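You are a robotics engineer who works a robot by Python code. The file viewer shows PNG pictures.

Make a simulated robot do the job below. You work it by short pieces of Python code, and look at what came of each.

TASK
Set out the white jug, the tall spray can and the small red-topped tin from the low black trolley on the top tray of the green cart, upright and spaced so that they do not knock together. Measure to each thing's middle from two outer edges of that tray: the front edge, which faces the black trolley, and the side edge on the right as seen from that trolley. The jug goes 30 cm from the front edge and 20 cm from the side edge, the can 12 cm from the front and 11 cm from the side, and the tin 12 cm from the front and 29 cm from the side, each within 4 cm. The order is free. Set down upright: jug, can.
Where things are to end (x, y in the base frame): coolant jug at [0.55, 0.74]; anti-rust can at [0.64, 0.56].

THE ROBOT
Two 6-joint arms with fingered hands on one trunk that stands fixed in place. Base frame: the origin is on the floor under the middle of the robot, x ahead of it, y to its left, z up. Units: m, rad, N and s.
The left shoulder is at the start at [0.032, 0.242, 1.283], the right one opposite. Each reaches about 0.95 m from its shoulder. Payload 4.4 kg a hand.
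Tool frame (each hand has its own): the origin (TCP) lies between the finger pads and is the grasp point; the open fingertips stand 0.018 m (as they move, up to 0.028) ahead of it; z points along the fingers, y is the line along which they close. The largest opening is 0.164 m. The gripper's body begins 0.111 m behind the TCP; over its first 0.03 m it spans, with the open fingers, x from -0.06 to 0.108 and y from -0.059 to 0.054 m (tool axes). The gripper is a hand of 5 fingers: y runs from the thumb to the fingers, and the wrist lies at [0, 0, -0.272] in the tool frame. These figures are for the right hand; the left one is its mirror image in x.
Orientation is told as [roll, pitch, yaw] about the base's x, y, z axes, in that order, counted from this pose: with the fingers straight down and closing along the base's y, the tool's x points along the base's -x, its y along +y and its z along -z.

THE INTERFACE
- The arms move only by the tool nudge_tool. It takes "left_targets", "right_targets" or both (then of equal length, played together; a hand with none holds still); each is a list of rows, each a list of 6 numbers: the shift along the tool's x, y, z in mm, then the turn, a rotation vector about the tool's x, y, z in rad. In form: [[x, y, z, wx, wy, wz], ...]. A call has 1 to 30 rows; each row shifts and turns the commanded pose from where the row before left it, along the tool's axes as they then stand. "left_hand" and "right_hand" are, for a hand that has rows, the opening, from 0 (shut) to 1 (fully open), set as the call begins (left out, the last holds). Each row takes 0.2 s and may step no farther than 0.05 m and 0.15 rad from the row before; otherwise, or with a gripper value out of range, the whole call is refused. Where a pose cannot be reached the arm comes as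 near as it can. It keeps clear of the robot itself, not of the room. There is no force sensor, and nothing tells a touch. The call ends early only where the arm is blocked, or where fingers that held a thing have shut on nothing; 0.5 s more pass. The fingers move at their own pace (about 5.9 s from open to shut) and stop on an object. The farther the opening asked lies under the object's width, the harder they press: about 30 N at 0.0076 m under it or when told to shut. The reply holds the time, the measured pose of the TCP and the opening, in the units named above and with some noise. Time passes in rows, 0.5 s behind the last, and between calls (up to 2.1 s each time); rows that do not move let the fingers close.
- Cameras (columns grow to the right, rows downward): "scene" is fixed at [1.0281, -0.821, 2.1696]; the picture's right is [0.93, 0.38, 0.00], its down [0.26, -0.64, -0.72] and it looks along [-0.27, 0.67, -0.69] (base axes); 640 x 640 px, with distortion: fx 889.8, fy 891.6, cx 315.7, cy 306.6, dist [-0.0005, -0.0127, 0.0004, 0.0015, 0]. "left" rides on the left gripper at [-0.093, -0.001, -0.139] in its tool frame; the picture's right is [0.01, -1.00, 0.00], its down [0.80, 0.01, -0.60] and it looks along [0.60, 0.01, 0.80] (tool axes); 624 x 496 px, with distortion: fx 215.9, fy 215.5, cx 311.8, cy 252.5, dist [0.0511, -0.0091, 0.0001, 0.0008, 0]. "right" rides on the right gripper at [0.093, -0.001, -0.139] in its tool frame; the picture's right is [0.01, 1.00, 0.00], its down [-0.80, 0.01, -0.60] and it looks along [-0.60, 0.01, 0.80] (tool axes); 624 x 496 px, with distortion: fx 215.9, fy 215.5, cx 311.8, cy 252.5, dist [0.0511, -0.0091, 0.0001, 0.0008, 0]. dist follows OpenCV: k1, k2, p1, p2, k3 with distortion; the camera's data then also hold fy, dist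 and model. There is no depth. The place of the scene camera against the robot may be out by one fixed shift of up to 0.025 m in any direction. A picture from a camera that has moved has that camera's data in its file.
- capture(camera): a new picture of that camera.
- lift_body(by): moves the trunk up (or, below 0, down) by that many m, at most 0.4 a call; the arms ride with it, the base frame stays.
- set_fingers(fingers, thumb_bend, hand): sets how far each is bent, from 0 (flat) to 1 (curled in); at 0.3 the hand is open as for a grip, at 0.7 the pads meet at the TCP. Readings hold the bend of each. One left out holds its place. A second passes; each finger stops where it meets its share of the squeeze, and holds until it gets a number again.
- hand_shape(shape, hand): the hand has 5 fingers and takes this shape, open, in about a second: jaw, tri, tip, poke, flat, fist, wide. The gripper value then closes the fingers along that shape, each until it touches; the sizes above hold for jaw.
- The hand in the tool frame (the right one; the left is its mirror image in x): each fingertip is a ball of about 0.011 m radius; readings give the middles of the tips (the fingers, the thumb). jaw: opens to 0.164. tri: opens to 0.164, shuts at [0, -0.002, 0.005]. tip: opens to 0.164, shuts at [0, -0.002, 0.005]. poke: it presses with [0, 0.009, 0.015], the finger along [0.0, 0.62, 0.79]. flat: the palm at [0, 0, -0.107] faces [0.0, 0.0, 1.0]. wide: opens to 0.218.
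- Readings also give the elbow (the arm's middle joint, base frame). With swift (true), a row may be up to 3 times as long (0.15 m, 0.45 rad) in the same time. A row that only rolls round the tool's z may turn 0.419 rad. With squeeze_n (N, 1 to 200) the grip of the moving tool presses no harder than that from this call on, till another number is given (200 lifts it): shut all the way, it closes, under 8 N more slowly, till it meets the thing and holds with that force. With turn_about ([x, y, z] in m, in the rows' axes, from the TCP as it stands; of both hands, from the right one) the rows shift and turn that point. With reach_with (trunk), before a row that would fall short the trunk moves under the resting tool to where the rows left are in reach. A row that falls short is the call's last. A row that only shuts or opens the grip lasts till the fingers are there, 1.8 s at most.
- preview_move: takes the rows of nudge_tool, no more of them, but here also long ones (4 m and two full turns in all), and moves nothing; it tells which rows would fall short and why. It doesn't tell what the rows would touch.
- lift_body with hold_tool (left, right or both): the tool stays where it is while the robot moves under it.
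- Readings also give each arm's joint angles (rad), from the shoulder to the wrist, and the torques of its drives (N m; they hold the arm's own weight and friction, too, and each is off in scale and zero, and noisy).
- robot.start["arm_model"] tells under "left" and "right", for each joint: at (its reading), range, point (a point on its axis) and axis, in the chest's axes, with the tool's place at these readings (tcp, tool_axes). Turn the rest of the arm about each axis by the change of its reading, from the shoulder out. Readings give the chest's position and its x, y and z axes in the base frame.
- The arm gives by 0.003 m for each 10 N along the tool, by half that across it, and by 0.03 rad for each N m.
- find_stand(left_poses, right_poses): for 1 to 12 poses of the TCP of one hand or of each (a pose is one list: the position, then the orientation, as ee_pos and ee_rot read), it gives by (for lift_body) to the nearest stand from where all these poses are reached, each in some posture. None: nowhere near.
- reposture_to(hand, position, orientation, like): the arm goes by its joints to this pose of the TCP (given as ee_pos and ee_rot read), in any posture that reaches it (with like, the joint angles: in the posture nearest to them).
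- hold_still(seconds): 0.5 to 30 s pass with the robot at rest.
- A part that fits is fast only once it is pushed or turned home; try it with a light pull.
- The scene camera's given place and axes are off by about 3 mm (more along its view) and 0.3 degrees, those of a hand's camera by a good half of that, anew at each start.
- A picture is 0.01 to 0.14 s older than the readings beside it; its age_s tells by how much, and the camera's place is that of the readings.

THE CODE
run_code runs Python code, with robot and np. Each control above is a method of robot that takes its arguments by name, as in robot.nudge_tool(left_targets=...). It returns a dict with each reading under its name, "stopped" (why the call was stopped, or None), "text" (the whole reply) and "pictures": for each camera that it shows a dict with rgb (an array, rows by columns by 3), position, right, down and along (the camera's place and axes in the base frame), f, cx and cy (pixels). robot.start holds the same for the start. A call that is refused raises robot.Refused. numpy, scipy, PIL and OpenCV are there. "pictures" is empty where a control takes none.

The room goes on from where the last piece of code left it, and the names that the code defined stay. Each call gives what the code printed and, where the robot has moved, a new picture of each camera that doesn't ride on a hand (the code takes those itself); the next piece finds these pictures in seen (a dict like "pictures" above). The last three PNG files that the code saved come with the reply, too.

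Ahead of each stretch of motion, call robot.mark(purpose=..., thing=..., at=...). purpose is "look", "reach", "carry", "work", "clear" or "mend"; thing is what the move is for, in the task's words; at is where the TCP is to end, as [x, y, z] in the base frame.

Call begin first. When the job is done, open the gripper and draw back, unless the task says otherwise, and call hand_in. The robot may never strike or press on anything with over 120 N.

Request:
begin()

```text
The code runs in /workdir/runs/start0.
t: 0.0
left_ee_pos: [0.3621, 0.3991, 1.1033]
left_ee_rot: [-0.002, 0.003, 0.0]
left_grip_width: 0.164
left_shape: jaw
left_bend: [0.3, 0.3]
left_fingertips: [[-0.0431, 0.0925, 0.006], [-0.0137, 0.0934, 0.0061], [0.0146, 0.0931, 0.0059], [0.0425, 0.0934, 0.006], [-0.0001, -0.0965, 0.0016]]
left_joint angles: [0.393, 1.463, 0.0, 2.175, -1.431, 1.913, -0.806]
left_joint torques: [11.95, 12.11, 1.68, -2.68, -0.2, 0.34, 0.04]
left_elbow: [0.1137, 0.5858, 1.2669]
right_ee_pos: [0.661, -0.2413, 0.9601]
right_ee_rot: [-0.002, 0.004, 0.0]
right_grip_width: 0.1637
right_shape: jaw
right_bend: [0.3, 0.3]
right_fingertips: [[0.0427, 0.093, 0.0071], [0.0137, 0.0929, 0.0069], [-0.0144, 0.0931, 0.0072], [-0.0426, 0.0928, 0.0077], [-0.0004, -0.0958, 0.0036]]
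right_joint angles: [0.983, 0.281, 0.0, 1.077, 0.321, -2.016, -1.407]
right_joint torques: [25.73, 12.28, 2.99, 9.09, 0.29, -0.38, -0.44]
right_elbow: [0.3525, -0.2845, 1.1205]
trunk travel left (down, up): [-0.533, 0.209]
chest position: [0.0113, 0.0022, 1.2801]
chest axes: [[0.9998, 0.0, -0.0191], [0.0, 1.0, -0.002], [0.0191, 0.002, 0.9998]]
at 0 s; pictures: scene
```

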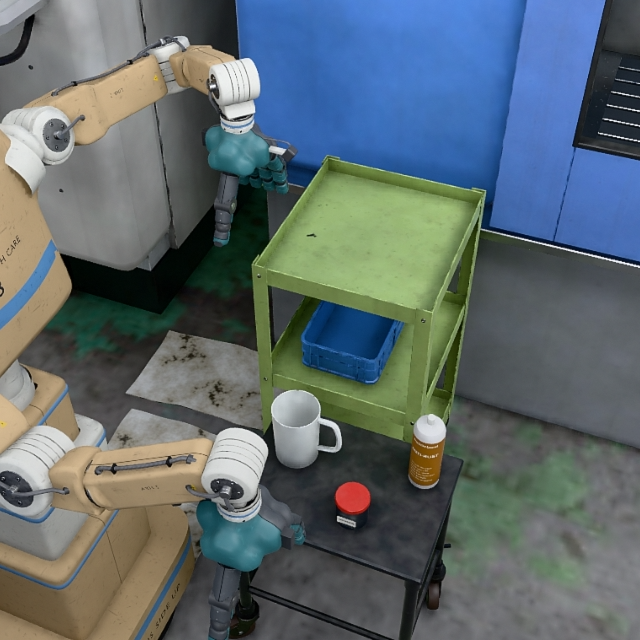

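```python
import json
from PIL import Image
print(robot.start.keys())
print(json.dumps(robot.start['arm_model'], default=lambda o: o.tolist() if hasattr(o,'tolist') else str(o)))
P0={}
for c in ['scene','left','right']:
    r=robot.capture(camera=c)
    p=r['pictures'][c]
    P0[c]=p
    print(c,{k:v for k,v in p.items() if k!='rgb'})
    im=Image.fromarray(p['rgb'])
    im=im.resize((im.width*2,im.height*2),Image.LANCZOS)
    im.save(f'{c}0.png')
print(r['text'])
print(r.keys())
```

```text
dict_keys(['stopped', 'text', 't', 'left_ee_pos', 'left_ee_rot', 'left_grip_width', 'left_shape', 'left_bend', 'left_fingertips', 'left_joint angles', 'left_joint torques', 'left_elbow', 'right_ee_pos', 'right_ee_rot', 'right_grip_width', 'right_shape', 'right_bend', 'right_fingertips', 'right_joint angles', 'right_joint torques', 'right_elbow', 'trunk travel left (down, up)', 'chest position', 'chest axes', 'pictures', 'arm_model'])
{"left": {"at": [0.39235, 1.46224, 0.0, 2.17398, -1.431, 1.9134, -0.80599], "range": [[-1.15192, 2.96706], [-0.40143, 2.56563], [0.0, 0.0], [0.03491, 2.51327], [-2.86234, 2.86234], [-2.00713, 2.00713], [-3.00197, 3.00197]], "point": [[0.0119, 0.1678, 0.0014], [0.02, 0.2393, 0.0032], [0.0362, 0.3438, -0.005], [0.1023, 0.5842, -0.0125], [0.1925, 0.5391, 0.0285], [0.3418, 0.3942, 0.1059], [0.343, 0.3944, 0.051]], "axis": [[0.0019, -0.9547, -0.2975], [0.9217, -0.1137, 0.3709], [0.0, 0.0, 0.0], [0.3568, -0.1271, -0.9255], [-0.6726, 0.6526, -0.3489], [0.6917, 0.722, 0.017], [-0.0217, -0.0028, 0.9998]], "slides": [false, false, false, false, false, false, false], "tcp": [0.3477, 0.395, -0.166], "tool_axes": [[-0.9998, -0.0007, -0.0217], [-0.0008, 1.0, 0.0028], [0.0217, 0.0028, -0.9998]]}, "right": {"at": [0.98297, 0.2817, 0.0, 1.07704, 0.32201, -2.01603, -1.40726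], "range": [[-1.15192, 2.96706], [-0.40143, 2.56563], [0.0, 0.0], [0.03491, 2.51327], [-2.86234, 2.86234], [-2.00713, 2.00713], [-3.00197, 3.00197]], "point": [[0.0119, -0.173, 0.0007], [0.0295, -0.2422, 0.0097], [0.1181, -0.2576, -0.0465], [0.3419, -0.286, -0.1531], [0.4484, -0.2783, -0.1319], [0.6437, -0.2458, -0.0315], [0.645, -0.2457, -0.0865]], "axis": [[-0.0018, -0.9559, 0.2936], [-0.5495, -0.2443, -0.799], [0.0, 0.0, 0.0], [0.0135, -0.9588, 0.2839], [0.8798, 0.1463, 0.4523], [0.1632, -0.9866, 0.0017], [0.0241, 0.0022, -0.9997]], "slides": [false, false, false, false, false, false, false], "tcp": [0.6502, -0.2452, -0.3034], "tool_axes": [[-0.9997, -0.0003, -0.0241], [-0.0004, 1.0, 0.0022], [0.0241, 0.0022, -0.9997]]}}
scene {'position': array([ 1.0281, -0.821 ,  2.1696]), 'right': array([0.9266, 0.3759, 0.    ]), 'down': array([ 0.2592, -0.6389, -0.7243]), 'along': array([-0.2723,  0.6712, -0.6895]), 'f': 889.8, 'cx': 315.7, 'cy': 306.6, 'fy': 891.6, 'dist': array([-0.0005, -0.0127,  0.0004,  0.0015,  0.    ]), 'model': 'radial', 'age_s': 0.078}
left {'position': array([0.4568, 0.3994, 1.2417]), 'right': array([-0.0121, -0.9999,  0.0025]), 'down': array([-0.7984,  0.0111,  0.602 ]), 'along': array([-0.602 ,  0.0053, -0.7985]), 'f': 215.9, 'cx': 311.8, 'cy': 252.5, 'fy': 215.5, 'dist': array([ 0.0511, -0.0091,  0.0001,  0.0008,  0.    ]), 'model': 'radial', 'age_s': 0.029}
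right {'position': array([ 0.5688, -0.2433,  1.0983]), 'right': array([-0.0135,  0.9999, -0.0023]), 'down': array([0.8014, 0.0122, 0.598 ]), 'along': array([ 0.598 ,  0.0062, -0.8015]), 'f': 215.9, 'cx': 311.8, 'cy': 252.5, 'fy': 215.5, 'dist': array([ 0.0511, -0.0091,  0.0001,  0.0008,  0.    ]), 'model': 'radial', 'age_s': 0.049}
taken
dict_keys(['stopped', 'text', 'taken', 'pictures'])
at 0 s; pictures: scene0.png, left0.png, right0.png
```

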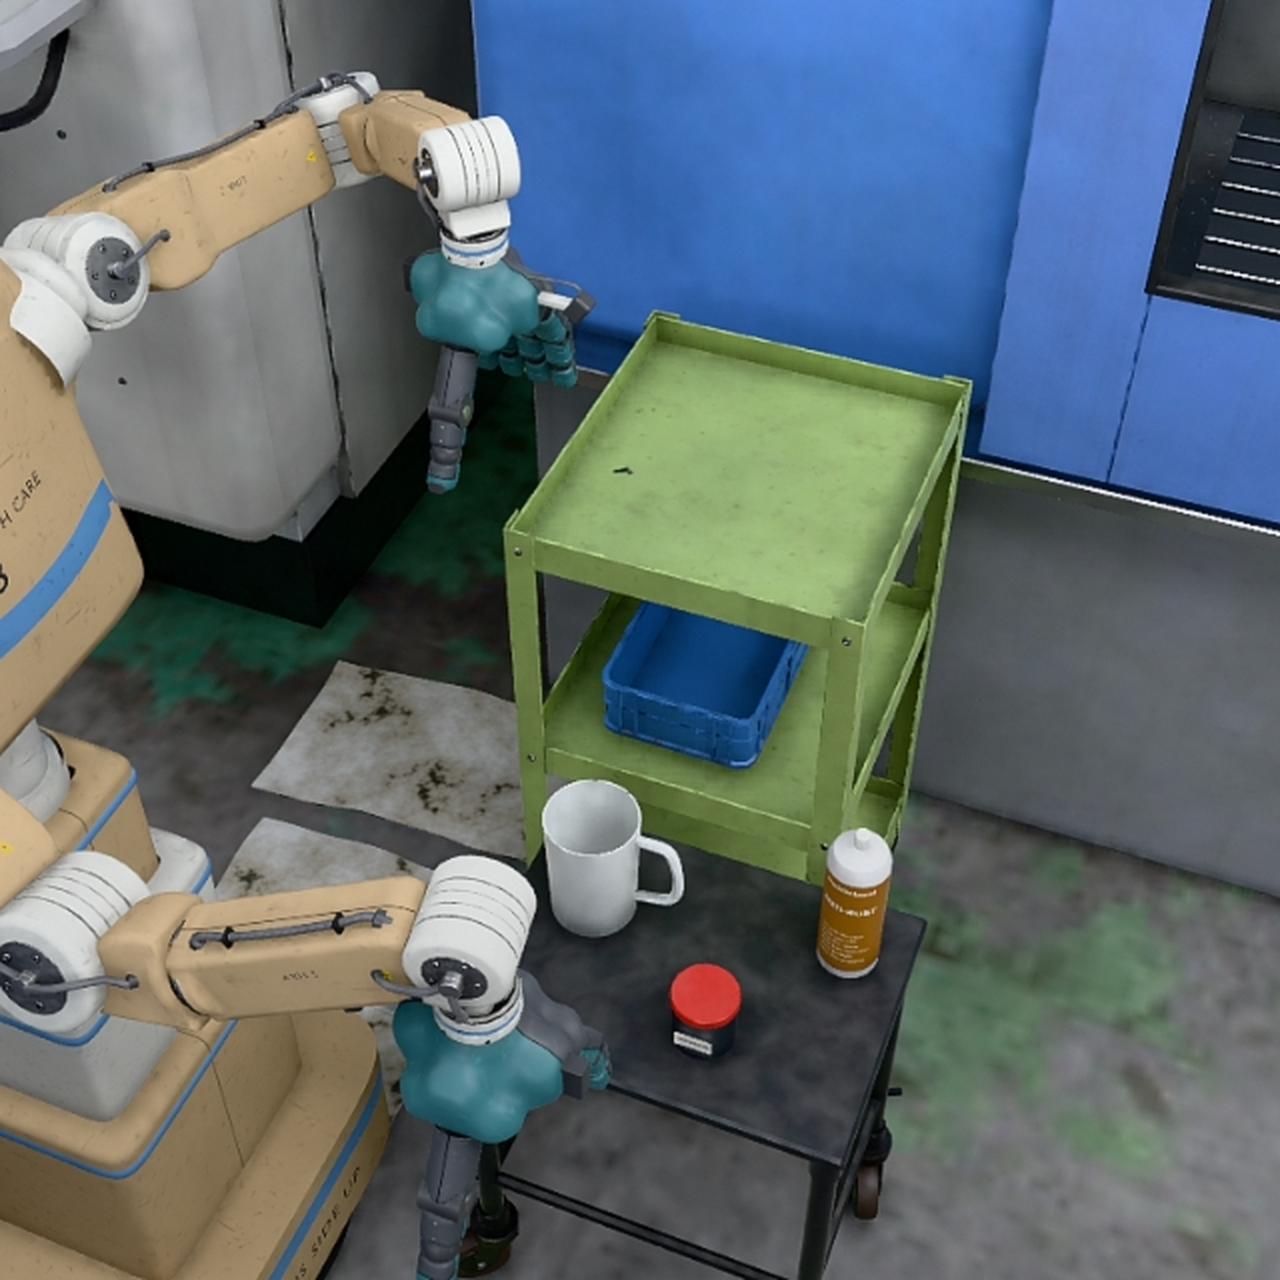

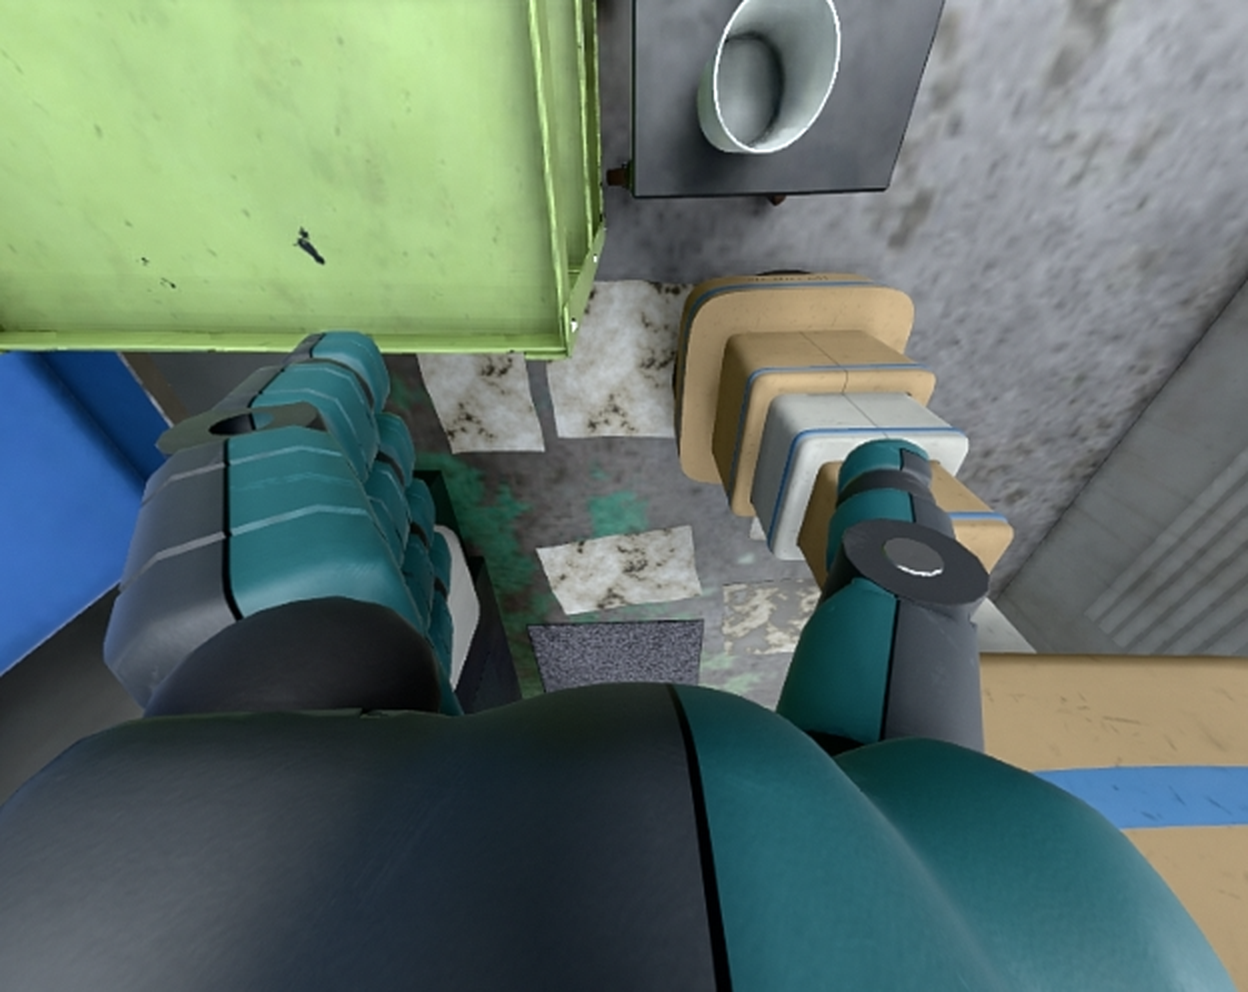

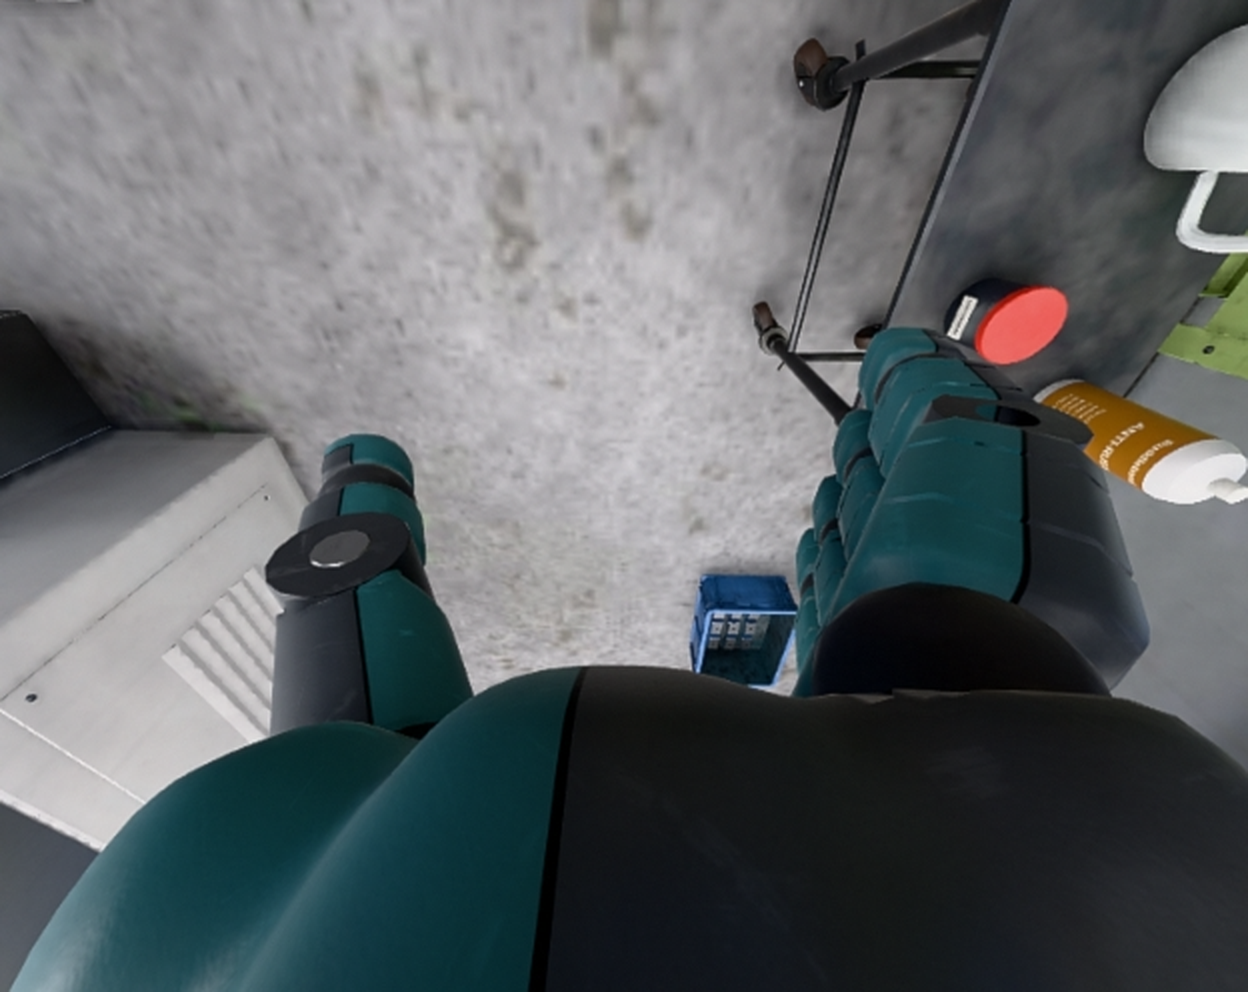

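```python
import cv2
from scipy.spatial.transform import Rotation as Rot
from scipy.optimize import least_squares
from PIL import ImageDraw
def KD(p):
    return np.array([[p['f'],0,p['cx']],[0,p['fy'],p['cy']],[0,0,1.]]), np.array(p['dist'],float)
def Rc(p):
    M=np.array([p['right'],p['down'],p['along']],float)
    u,s,vt=np.linalg.svd(M); return u@vt
def ray(p,uv):
    K,D=KD(p)
    x=cv2.undistortPointsIter(np.array([[uv]],float),K,D,None,None,(cv2.TERM_CRITERIA_COUNT|cv2.TERM_CRITERIA_EPS,100,1e-9))[0,0]
    d=Rc(p).T@np.array([x[0],x[1],1.]); return np.array(p['position'],float), d/np.linalg.norm(d)
def proj(p,X):
    K,D=KD(p); X=np.atleast_2d(np.array(X,float))
    Xc=(X-p['position'])@Rc(p).T
    return cv2.projectPoints(Xc,np.zeros(3),np.zeros(3),K,D)[0][:,0]
def onz(p,uv,z):
    o,d=ray(p,uv); return o+d*(z-o[2])/d[2]
def tri(*obs):
    A=np.zeros((3,3));b=np.zeros(3);rs=[ray(p,uv) for p,uv in obs]
    for o,d in rs:
        M=np.eye(3)-np.outer(d,d);A+=M;b+=M@o
    X=np.linalg.solve(A,b)
    return X,[np.linalg.norm(np.cross(X-o,d)) for o,d in rs]
def crop(p,box,s,name,pts=None,lines=None,step=10,gamma=1.0):
    a=p['rgb']
    if gamma!=1.0: a=(255*(a/255.)**gamma).astype(np.uint8)
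    im=Image.fromarray(a).crop(box); im=im.resize((im.width*s,im.height*s),Image.BICUBIC)
    d=ImageDraw.Draw(im)
    T=lambda u,v:((u-box[0]+.5)*s,(v-box[1]+.5)*s)
    for u in range((box[0]//step+1)*step,box[2],step):
        x,_=T(u,0); d.line([(x,0),(x,8)],fill='yellow'); d.text((x+2,8),str(u),fill='yellow')
    for v in range((box[1]//step+1)*step,box[3],step):
        _,y=T(0,v); d.line([(0,y),(8,y)],fill='yellow'); d.text((10,y-5),str(v),fill='yellow')
    if pts is not None:
        for u,v in pts:
            x,y=T(u,v); d.ellipse([x-2,y-2,x+2,y+2],fill='magenta')
    if lines is not None:
        for L in lines:
            d.line([T(u,v) for u,v in L],fill='magenta')
    im.save(name)
crop(P0['scene'],(250,370,480,600),5,'a.png')
crop(P0['scene'],(240,140,500,340),5,'b.png')
crop(P0['right'],(424,0,624,270),5,'c.png')
```

```text
at 0 s; pictures: a.png, b.png, c.png
```

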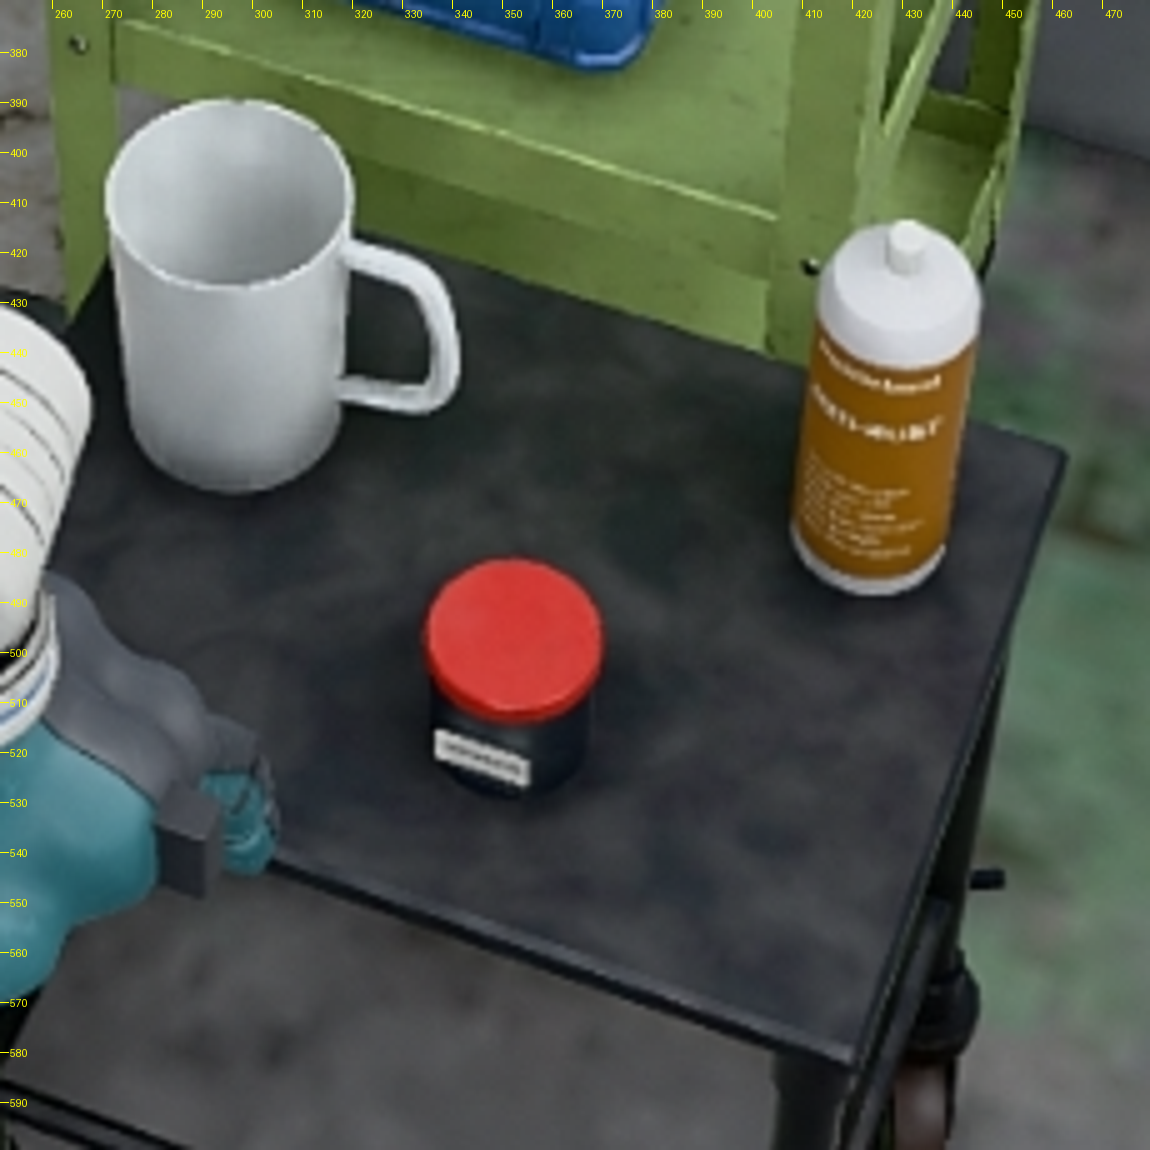

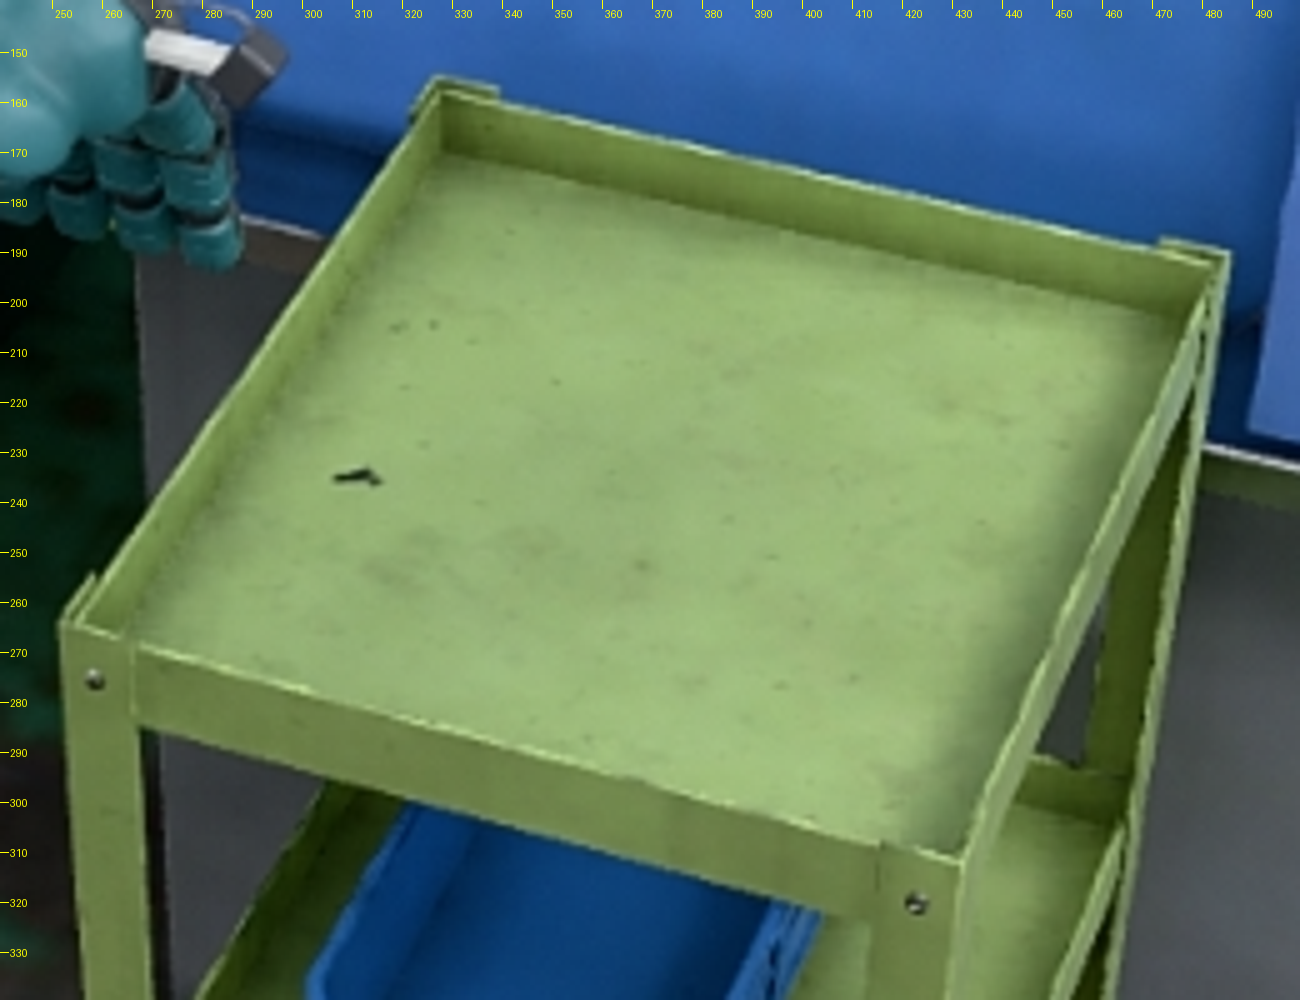

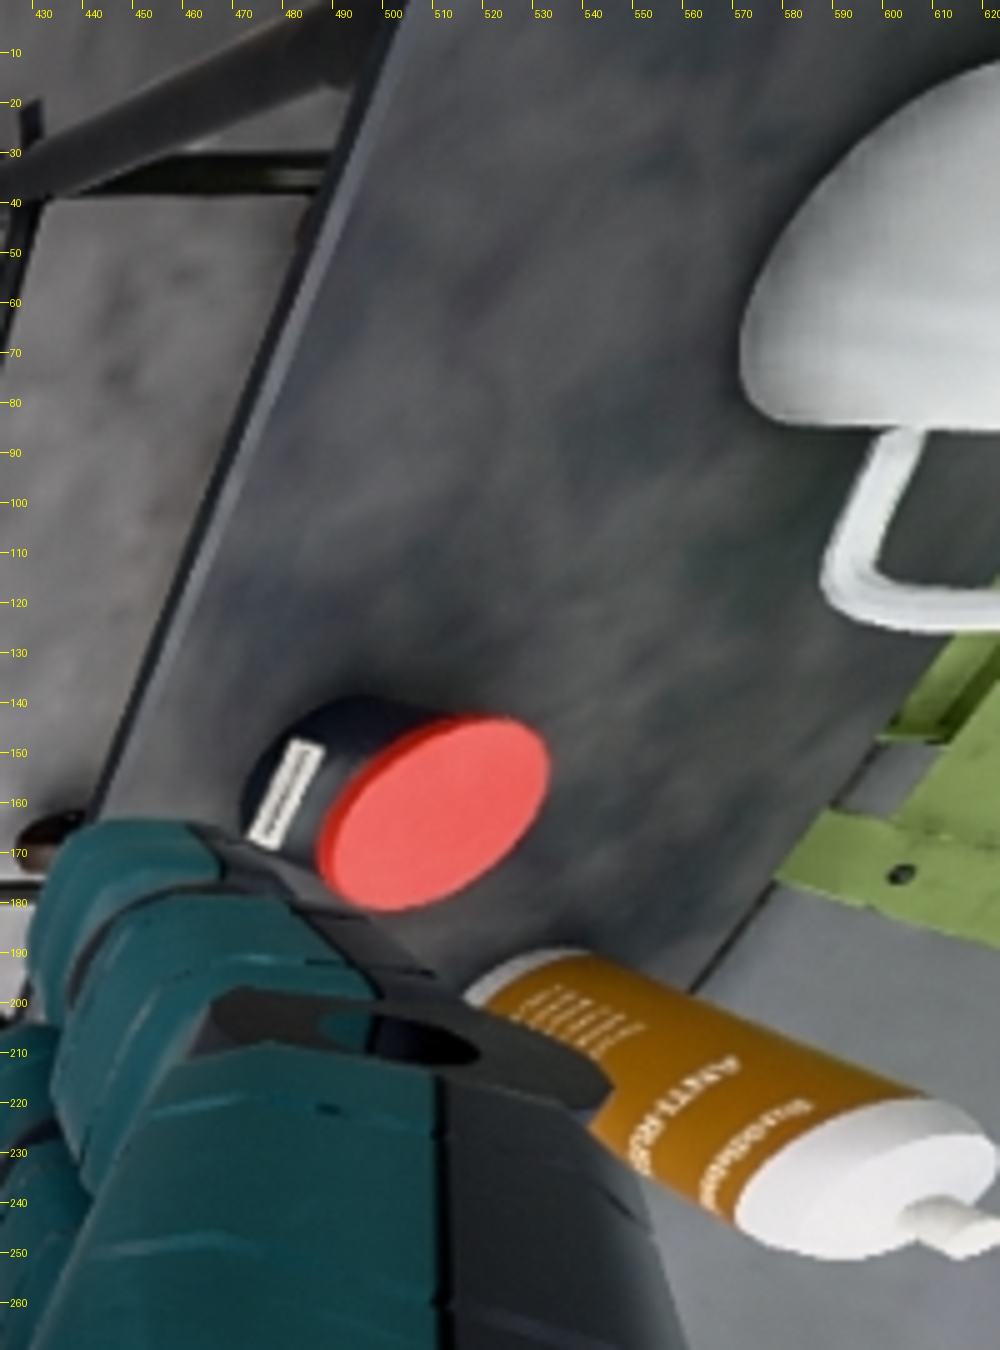

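```python
crop(P0['left'],(250,0,490,200),5,'a.png')
crop(P0['left'],(0,60,310,200),4,'b.png')
st=robot.start
def Rtool(rpy):
    return Rot.from_euler('xyz',rpy).as_matrix()@np.diag([-1.,1,-1])
def tips(r,h):
    return np.array(r[h+'_ee_pos'])+np.array(r[h+'_fingertips'])@Rtool(r[h+'_ee_rot']).T
S=P0['scene']
print(tips(st,'left'),proj(S,tips(st,'left')),proj(S,tips(st,'right')))
crop(S,(180,40,320,260),5,'c.png',pts=list(proj(S,tips(st,'left')))+list(proj(S,[P0['left']['position'],np.array(st['left_ee_pos'])+[0,0,.272]])))
```

```text
[[0.40518125 0.49158782 1.09698574]
 [0.37578108 0.49248761 1.09697214]
 [0.34748181 0.49218801 1.09725764]
 [0.31958163 0.49248781 1.09724074]
 [0.36219578 0.30259699 1.10189271]] [[274.0858299  195.4794684 ]
 [260.98546957 191.96228255]
 [248.24293786 188.80536388]
 [235.91881181 185.67803224]
 [212.14544099 244.16174224]] [[235.26932073 526.12688723]
 [251.93052542 532.21289291]
 [268.35038522 538.19604573]
 [284.87867426 544.59796082]
 [204.52912125 641.88662959]]
at 0 s; pictures: a.png, b.png, c.png
```

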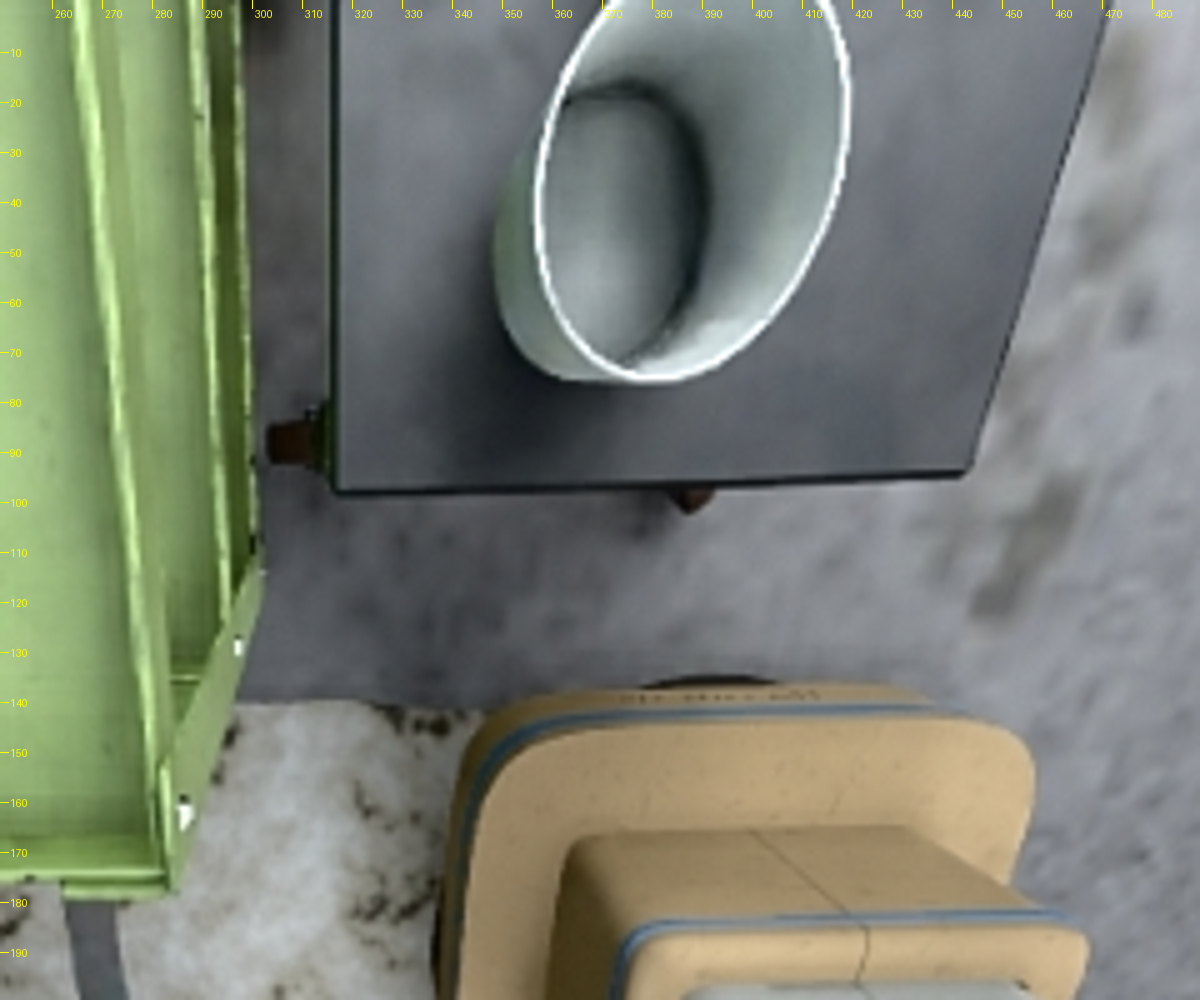

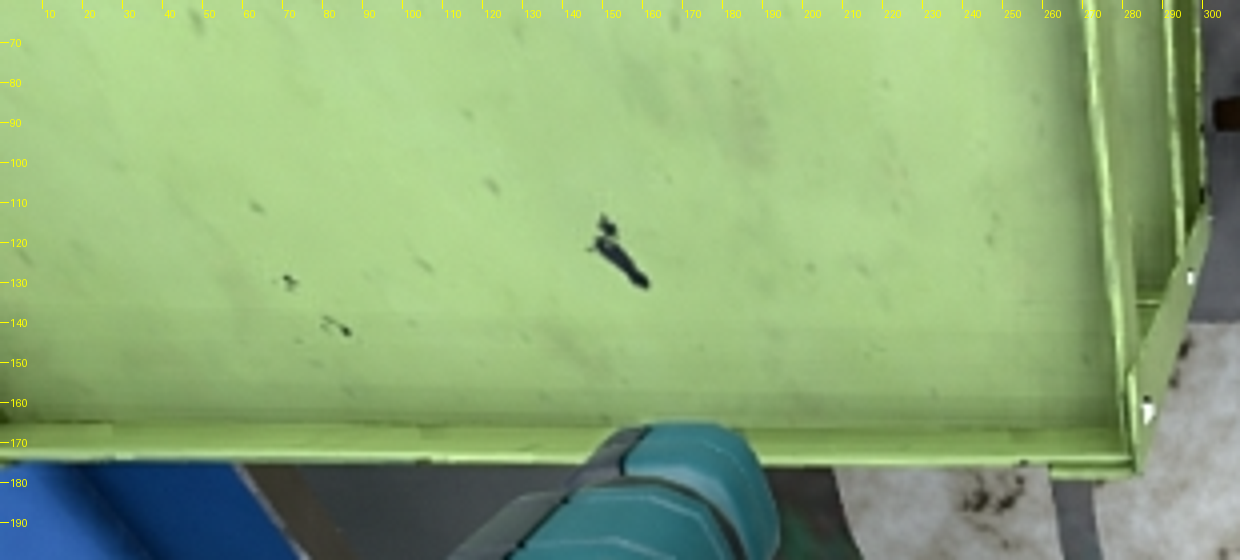

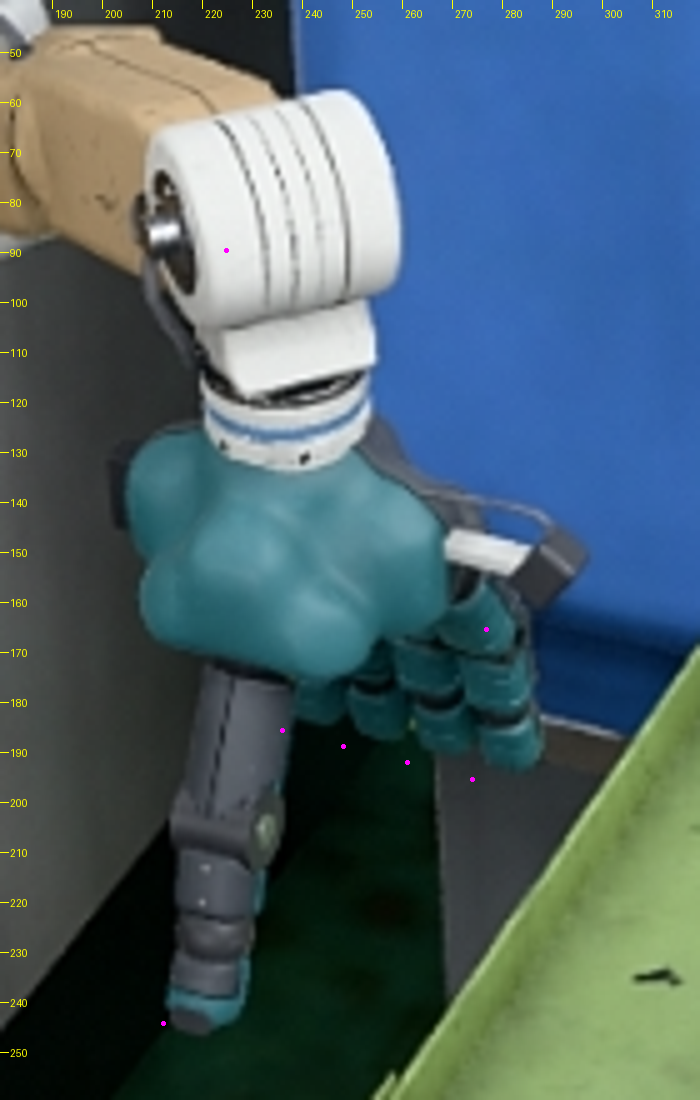

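```python
L0,R0=P0['left'],P0['right']
def adj(p,dt,dr):
    q=dict(p); Rm=Rot.from_rotvec(dr).as_matrix()
    q['position']=np.array(p['position'])+dt
    for k in ['right','down','along']: q[k]=Rm@np.array(p[k])
    return q
known=list(zip(tips(st,'left'),[(281.8,188),(268.5,184.8),(255.5,181.8),(243,179),(220.5,239.5)]))+[(tips(st,'right')[3],(297,537.5))]
mL=[((306.5,235.3),(161,130.5)),((314.7,235.8),(151.3,116.5)),((326.3,204.5),(71.7,129.7)),((318.5,205.3),(86,142.3)),((258.5,275.3),(286.5,162)),((265.2,378.2),(297,128.7)),((251.8,264.2),(284.5,178.5))]
mR=[((352.4,496.5),(511.3,162.4)),((411.8,422.8),(603.8,174.3)),((337,515.3),(488.3,149)),((355.3,522),(479,169.7)),((355,527),(473,168)),((336.5,520.3),(482.5,147.3))]
def res(x,verbose=False):
    s=adj(S,x[:3],x[3:6]); l=adj(L0,x[6:9],x[9:12]); r=adj(R0,x[12:15],x[15:18])
    out=[x[:3]/0.015,x[3:6]/0.004,x[6:9]/0.0015,x[9:12]/0.003,x[12:15]/0.0015,x[15:18]/0.003]
    for X,uv in known: out.append((proj(s,X)[0]-uv)/1.5)
    for c,m in((l,mL),(r,mR)):
        for a,b in m:
            X,e=tri((s,a),(c,b))
            out+= [(proj(s,X)[0]-a)/0.5,(proj(c,X)[0]-b)/0.5]
            if verbose: print(X.round(4),np.round(e,4))
    return np.concatenate(out)
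sol=least_squares(res,np.zeros(18),x_scale=0.01,diff_step=None)
np.set_printoptions(suppress=True,precision=4,linewidth=150)
print(sol.x,sol.cost); print(res(sol.x,True)[18:30])
print(np.sqrt(np.diag(np.linalg.inv(sol.jac.T@sol.jac))))
cal=sol.x.copy()
Sc=adj(S,cal[:3],cal[3:6]);Lc=adj(L0,cal[6:9],cal[9:12]);Rcc=adj(R0,cal[12:15],cal[15:18])
```

```text
[-0.013  -0.0098 -0.0019 -0.0062  0.0007 -0.0024 -0.0001  0.0001  0.0001  0.0005  0.0003  0.0002 -0.0002  0.0009  0.0006  0.0027  0.0003  0.0005] 5.765404979355421
[0.4069 0.6136 0.884 ] [0.0004 0.0004]
[0.4236 0.6207 0.882 ] [0.0001 0.0001]
[0.4071 0.7347 0.885 ] [0.0002 0.0002]
[0.3914 0.7249 0.8854] [0.0001 0.0001]
[0.3679 0.4382 0.8953] [0.0002 0.0002]
[0.3675 0.4396 0.5631] [0.0001 0.0001]
[0.3519 0.4405 0.92  ] [0.0004 0.0004]
[0.6895 0.1661 0.6211] [0.0001 0.0001]
[0.7337 0.4455 0.5568] [0. 0.]
[0.6699 0.1299 0.5918] [0.0003 0.0003]
[0.7107 0.1278 0.5955] [0.0005 0.0005]
[0.7113 0.1253 0.5796] [0.0002 0.0002]
[0.6697 0.1281 0.5756] [0.0005 0.0005]
[-0.0329  0.4327  0.0672  0.2607  0.2104  0.1936  0.2977  0.0121  0.0645 -1.3802 -0.5036 -0.7047]
[0.005  0.0045 0.0062 0.003  0.0031 0.0025 0.0012 0.0014 0.0013 0.0027 0.0025 0.0029 0.0014 0.0014 0.0015 0.0025 0.0029 0.0026]
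at 0 s; pictures: none, as the robot has not moved
```

```python
for n,uv in dict(FL=(251.8,264.2),FR=(431.8,312.3),BR=(485.3,190.3),BL=(326.7,154.7)).items(): print(n,onz(Sc,uv,0.92))
def circ_fit(obs,x0):
    def f(x):
        o=[]
        for p,pts in obs:
            for uv in pts:
                X=onz(p,uv,x[2]); o.append(np.hypot(X[0]-x[0],X[1]-x[1])-x[3])
        return o
    s=least_squares(f,x0); return s.x,np.abs(s.fun).max()
def fs(pts): return [(250+x/5-.5,370+y/5-.5) for x,y in pts]
def fl(pts): return [(250+x/5-.5,y/5-.5) for x,y in pts]
def fr(pts): return [(424+x/5-.5,y/5-.5) for x,y in pts]
print('jug rim',circ_fit([(Sc,fs([(106,195),(230,99),(355,195),(230,290),(140,130),(320,130),(142,262),(320,260)])),(Lc,fl([(534,210),(650,383),(852,100),(560,70),(600,0),(826,0),(800,280),(560,325),(740,355)]))],[.5,.25,.7,.05]))
print('tin lid',circ_fit([(Sc,fs([(425,635),(515,558),(604,635),(515,710),(452,580),(578,580)])),(Rcc,fr([(550,765),(390,911),(490,718),(330,870),(490,870),(400,760)]))],[.69,.166,.62,.04]))
print('can nozzle top',tri((Sc,fs([(909,234)])[0]),(Rcc,fr([(978,1240)])[0])))
print('can label', tri((Sc,fs([(813,390)])[0]),(Rcc,fr([(735,1062)])[0])))
for z in (0.53,0.54,0.55,0.56,0.57):
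    print(z,'trolley',[onz(Sc,uv,z)[:2] for uv in fs([(1068,453),(853,1052),(280,855),(420,255)])],[onz(Lc,uv,z)[:2] for uv in fl([(333,495),(968,476)])],[onz(Rcc,uv,z)[:2] for uv in fr([(400,10),(110,790),(700,985),(865,765)])])
    print('   jug bottom',onz(Sc,fs([(237,492)])[0],z),'can',onz(Sc,fs([(868,594)])[0],z),'tin',onz(Sc,fs([(510,797)])[0],z))
```

```text
FL [0.3523 0.4404 0.92  ]
FR [0.7497 0.4415 0.92  ]
BR [0.7488 0.88   0.92  ]
BL [0.3514 0.8787 0.92  ]
jug rim (array([0.5207, 0.2697, 0.711 , 0.0524]), np.float64(0.0018541932156399266))
tin lid (array([0.6907, 0.1635, 0.626 , 0.0367]), np.float64(0.0011535558230716947))
can nozzle top (array([0.8009, 0.3136, 0.762 ]), [np.float64(0.00013590964204401244), np.float64(0.00013590964204386786)])
can label (array([0.7739, 0.2915, 0.6739]), [np.float64(0.000716063538152133), np.float64(0.0007160635381519788)])
0.53 trolley [array([0.868 , 0.4079]), array([0.8651, 0.0897]), array([0.6171, 0.0867]), array([0.5568, 0.4051])] [array([0.4307, 0.3872]), array([0.4302, 0.0573])] [array([0.455 , 0.0816]), array([0.7003, 0.0839]), array([0.7989, 0.4247]), array([0.692 , 0.4233])]
   jug bottom [0.5294 0.2491 0.53  ] can [0.8067 0.3021 0.53  ] tin [0.6965 0.1484 0.53  ]
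0.54 trolley [array([0.8689, 0.4003]), array([0.866 , 0.0841]), array([0.6195, 0.0811]), array([0.5596, 0.3975])] [array([0.4311, 0.3874]), array([0.4305, 0.0621])] [array([0.457 , 0.0759]), array([0.6979, 0.0781]), array([0.7949, 0.413 ]), array([0.6898, 0.4116])]
   jug bottom [0.5323 0.2426 0.54  ] can [0.8079 0.2952 0.54  ] tin [0.6984 0.1424 0.54  ]
0.55 trolley [array([0.8698, 0.3928]), array([0.8669, 0.0785]), array([0.6219, 0.0755]), array([0.5624, 0.39  ])] [array([0.4314, 0.3876]), array([0.4309, 0.067 ])] [array([0.459 , 0.0702]), array([0.6956, 0.0724]), array([0.7908, 0.4012]), array([0.6876, 0.3999])]
   jug bottom [0.5353 0.236  0.55  ] can [0.8092 0.2883 0.55  ] tin [0.7004 0.1365 0.55  ]
0.56 trolley [array([0.8707, 0.3852]), array([0.8678, 0.0729]), array([0.6243, 0.0699]), array([0.5652, 0.3825])] [array([0.4318, 0.3878]), array([0.4313, 0.0718])] [array([0.461 , 0.0645]), array([0.6933, 0.0667]), array([0.7868, 0.3895]), array([0.6855, 0.3882])]
   jug bottom [0.5383 0.2294 0.56  ] can [0.8105 0.2814 0.56  ] tin [0.7023 0.1305 0.56  ]
0.57 trolley [array([0.8716, 0.3776]), array([0.8688, 0.0673]), array([0.6268, 0.0643]), array([0.568 , 0.3749])] [array([0.4322, 0.3879]), array([0.4317, 0.0766])] [array([0.463 , 0.0588]), array([0.691 , 0.0609]), array([0.7828, 0.3778]), array([0.6833, 0.3765])]
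   jug bottom [0.5412 0.2228 0.57  ] can [0.8118 0.2744 0.57  ] tin [0.7043 0.1245 0.57  ]
at 0 s; pictures: none, as the robot has not moved
```

```python
ZT=0.558
def ring(c,r,z,n=48):
    a=np.linspace(0,2*np.pi,n); return np.c_[c[0]+r*np.cos(a),c[1]+r*np.sin(a),np.full(n,z)]
rings=[ring((.5207,.2697),.053,.711),ring((.5207,.2697),.048,ZT),ring((.6907,.1635),.0367,.625),ring((.6907,.1635),.035,ZT),ring((.801,.3136),.033,ZT),ring((.801,.3136),.033,.725),ring((.801,.3136),.008,.762)]
crop(Sc,(250,370,480,600),5,'a.png',lines=[proj(Sc,r) for r in rings],gamma=0.7)
crop(Rcc,(424,0,624,270),4,'b.png',lines=[proj(Rcc,r) for r in rings],gamma=0.7)
print('handle low corner',tri((Sc,fs([(432,398)])[0]),(Rcc,fr([(853,590)])[0])))
AM=st['arm_model']['left']
q0=np.array(AM['at']);PT=np.array(AM['point']);AX=np.array(AM['axis']);RG=np.array(AM['range'])
TA=np.array(AM['tool_axes']).T
def fk(q,cp,cR):
    Rm=np.eye(3);t=np.zeros(3);pts=[]
    for i in range(7):
        pts.append(Rm@PT[i]+t)
        if i==2: continue
        Ri=Rot.from_rotvec(AX[i]/np.linalg.norm(AX[i])*(q[i]-q0[i])).as_matrix()
        t=Rm@(PT[i]-Ri@PT[i])+t; Rm=Rm@Ri
    return cp+cR@(Rm@np.array(AM['tcp'])+t), cR@Rm@TA, cp+np.array(pts)@cR.T
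cp0=np.array(st['chest position']);cR0=np.array(st['chest axes']).T
print(fk(np.array(st['left_joint angles']),cp0,cR0))
def ori(yaw,pitch,roll=0):
    # pitch: degrees of the fingers below the horizontal
    return (Rot.from_euler('z',yaw,degrees=True)*Rot.from_euler('y',-(90-pitch),degrees=True)).as_matrix()@np.diag([-1.,1,-1])@Rot.from_euler('z',roll,degrees=True).as_matrix()
def rpy(Rm): return Rot.from_matrix(Rm@np.diag([-1.,1,-1])).as_euler('xyz')
print(ori(0,30),rpy(ori(20,30)))
for n,p,o in [('jug top',(.52,.27,.67),ori(0,90)),('jug 30',(.52,.27,.65),ori(0,30)),('jug 5',(.52,.27,.65),ori(0,5)),('can top',(.8,.314,.68),ori(0,90)),('can 45',(.8,.314,.66),ori(0,45)),('can 20',(.8,.314,.66),ori(0,20)),('tin top',(.69,.163,.6),ori(0,90)),('tin 70',(.69,.163,.6),ori(0,70)),('jugP top',(.55,.74,1.0),ori(0,90)),('jugP 30',(.55,.74,.98),ori(45,30)),('canP top',(.64,.56,1.0),ori(0,90)),('tinP',(.46,.56,.93),ori(0,90))]:
    print(n,robot.find_stand(left_poses=[list(p)+list(rpy(o))])['text'])
```

```text
handle low corner (array([0.6143, 0.2671, 0.6198]), [np.float64(0.0007723412096408723), np.float64(0.0007723412096407557)])
(array([0.3558, 0.3968, 1.107 ]), array([[-1.    ,  0.0001,  0.0037],
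       [ 0.0001,  1.    ,  0.0016],
       [-0.0037,  0.0016, -1.    ]]), array([[0.0232, 0.17  , 1.2809],
       [0.0314, 0.2415, 1.2824],
       [0.0474, 0.346 , 1.2738],
       [0.1133, 0.5864, 1.2648],
       [0.2042, 0.5413, 1.3042],
       [0.3548, 0.3963, 1.379 ],
       [0.355 , 0.3964, 1.3241]]))
[[-0.5    0.     0.866]
 [ 0.     1.     0.   ]
 [-0.866  0.    -0.5  ]] [ 0.     -1.0472  0.3491]
jug top by: -0.1
jug 30 by: -0.1
jug 5 by: -0.1
can top by: None
can 45 by: -0.4
can 20 by: -0.3
tin top by: -0.3
tin 70 by: -0.3
jugP top by: None
jugP 30 by: 0.0
canP top by: None
tinP by: 0.0
at 0 s; pictures: scene, a.png, b.png
```

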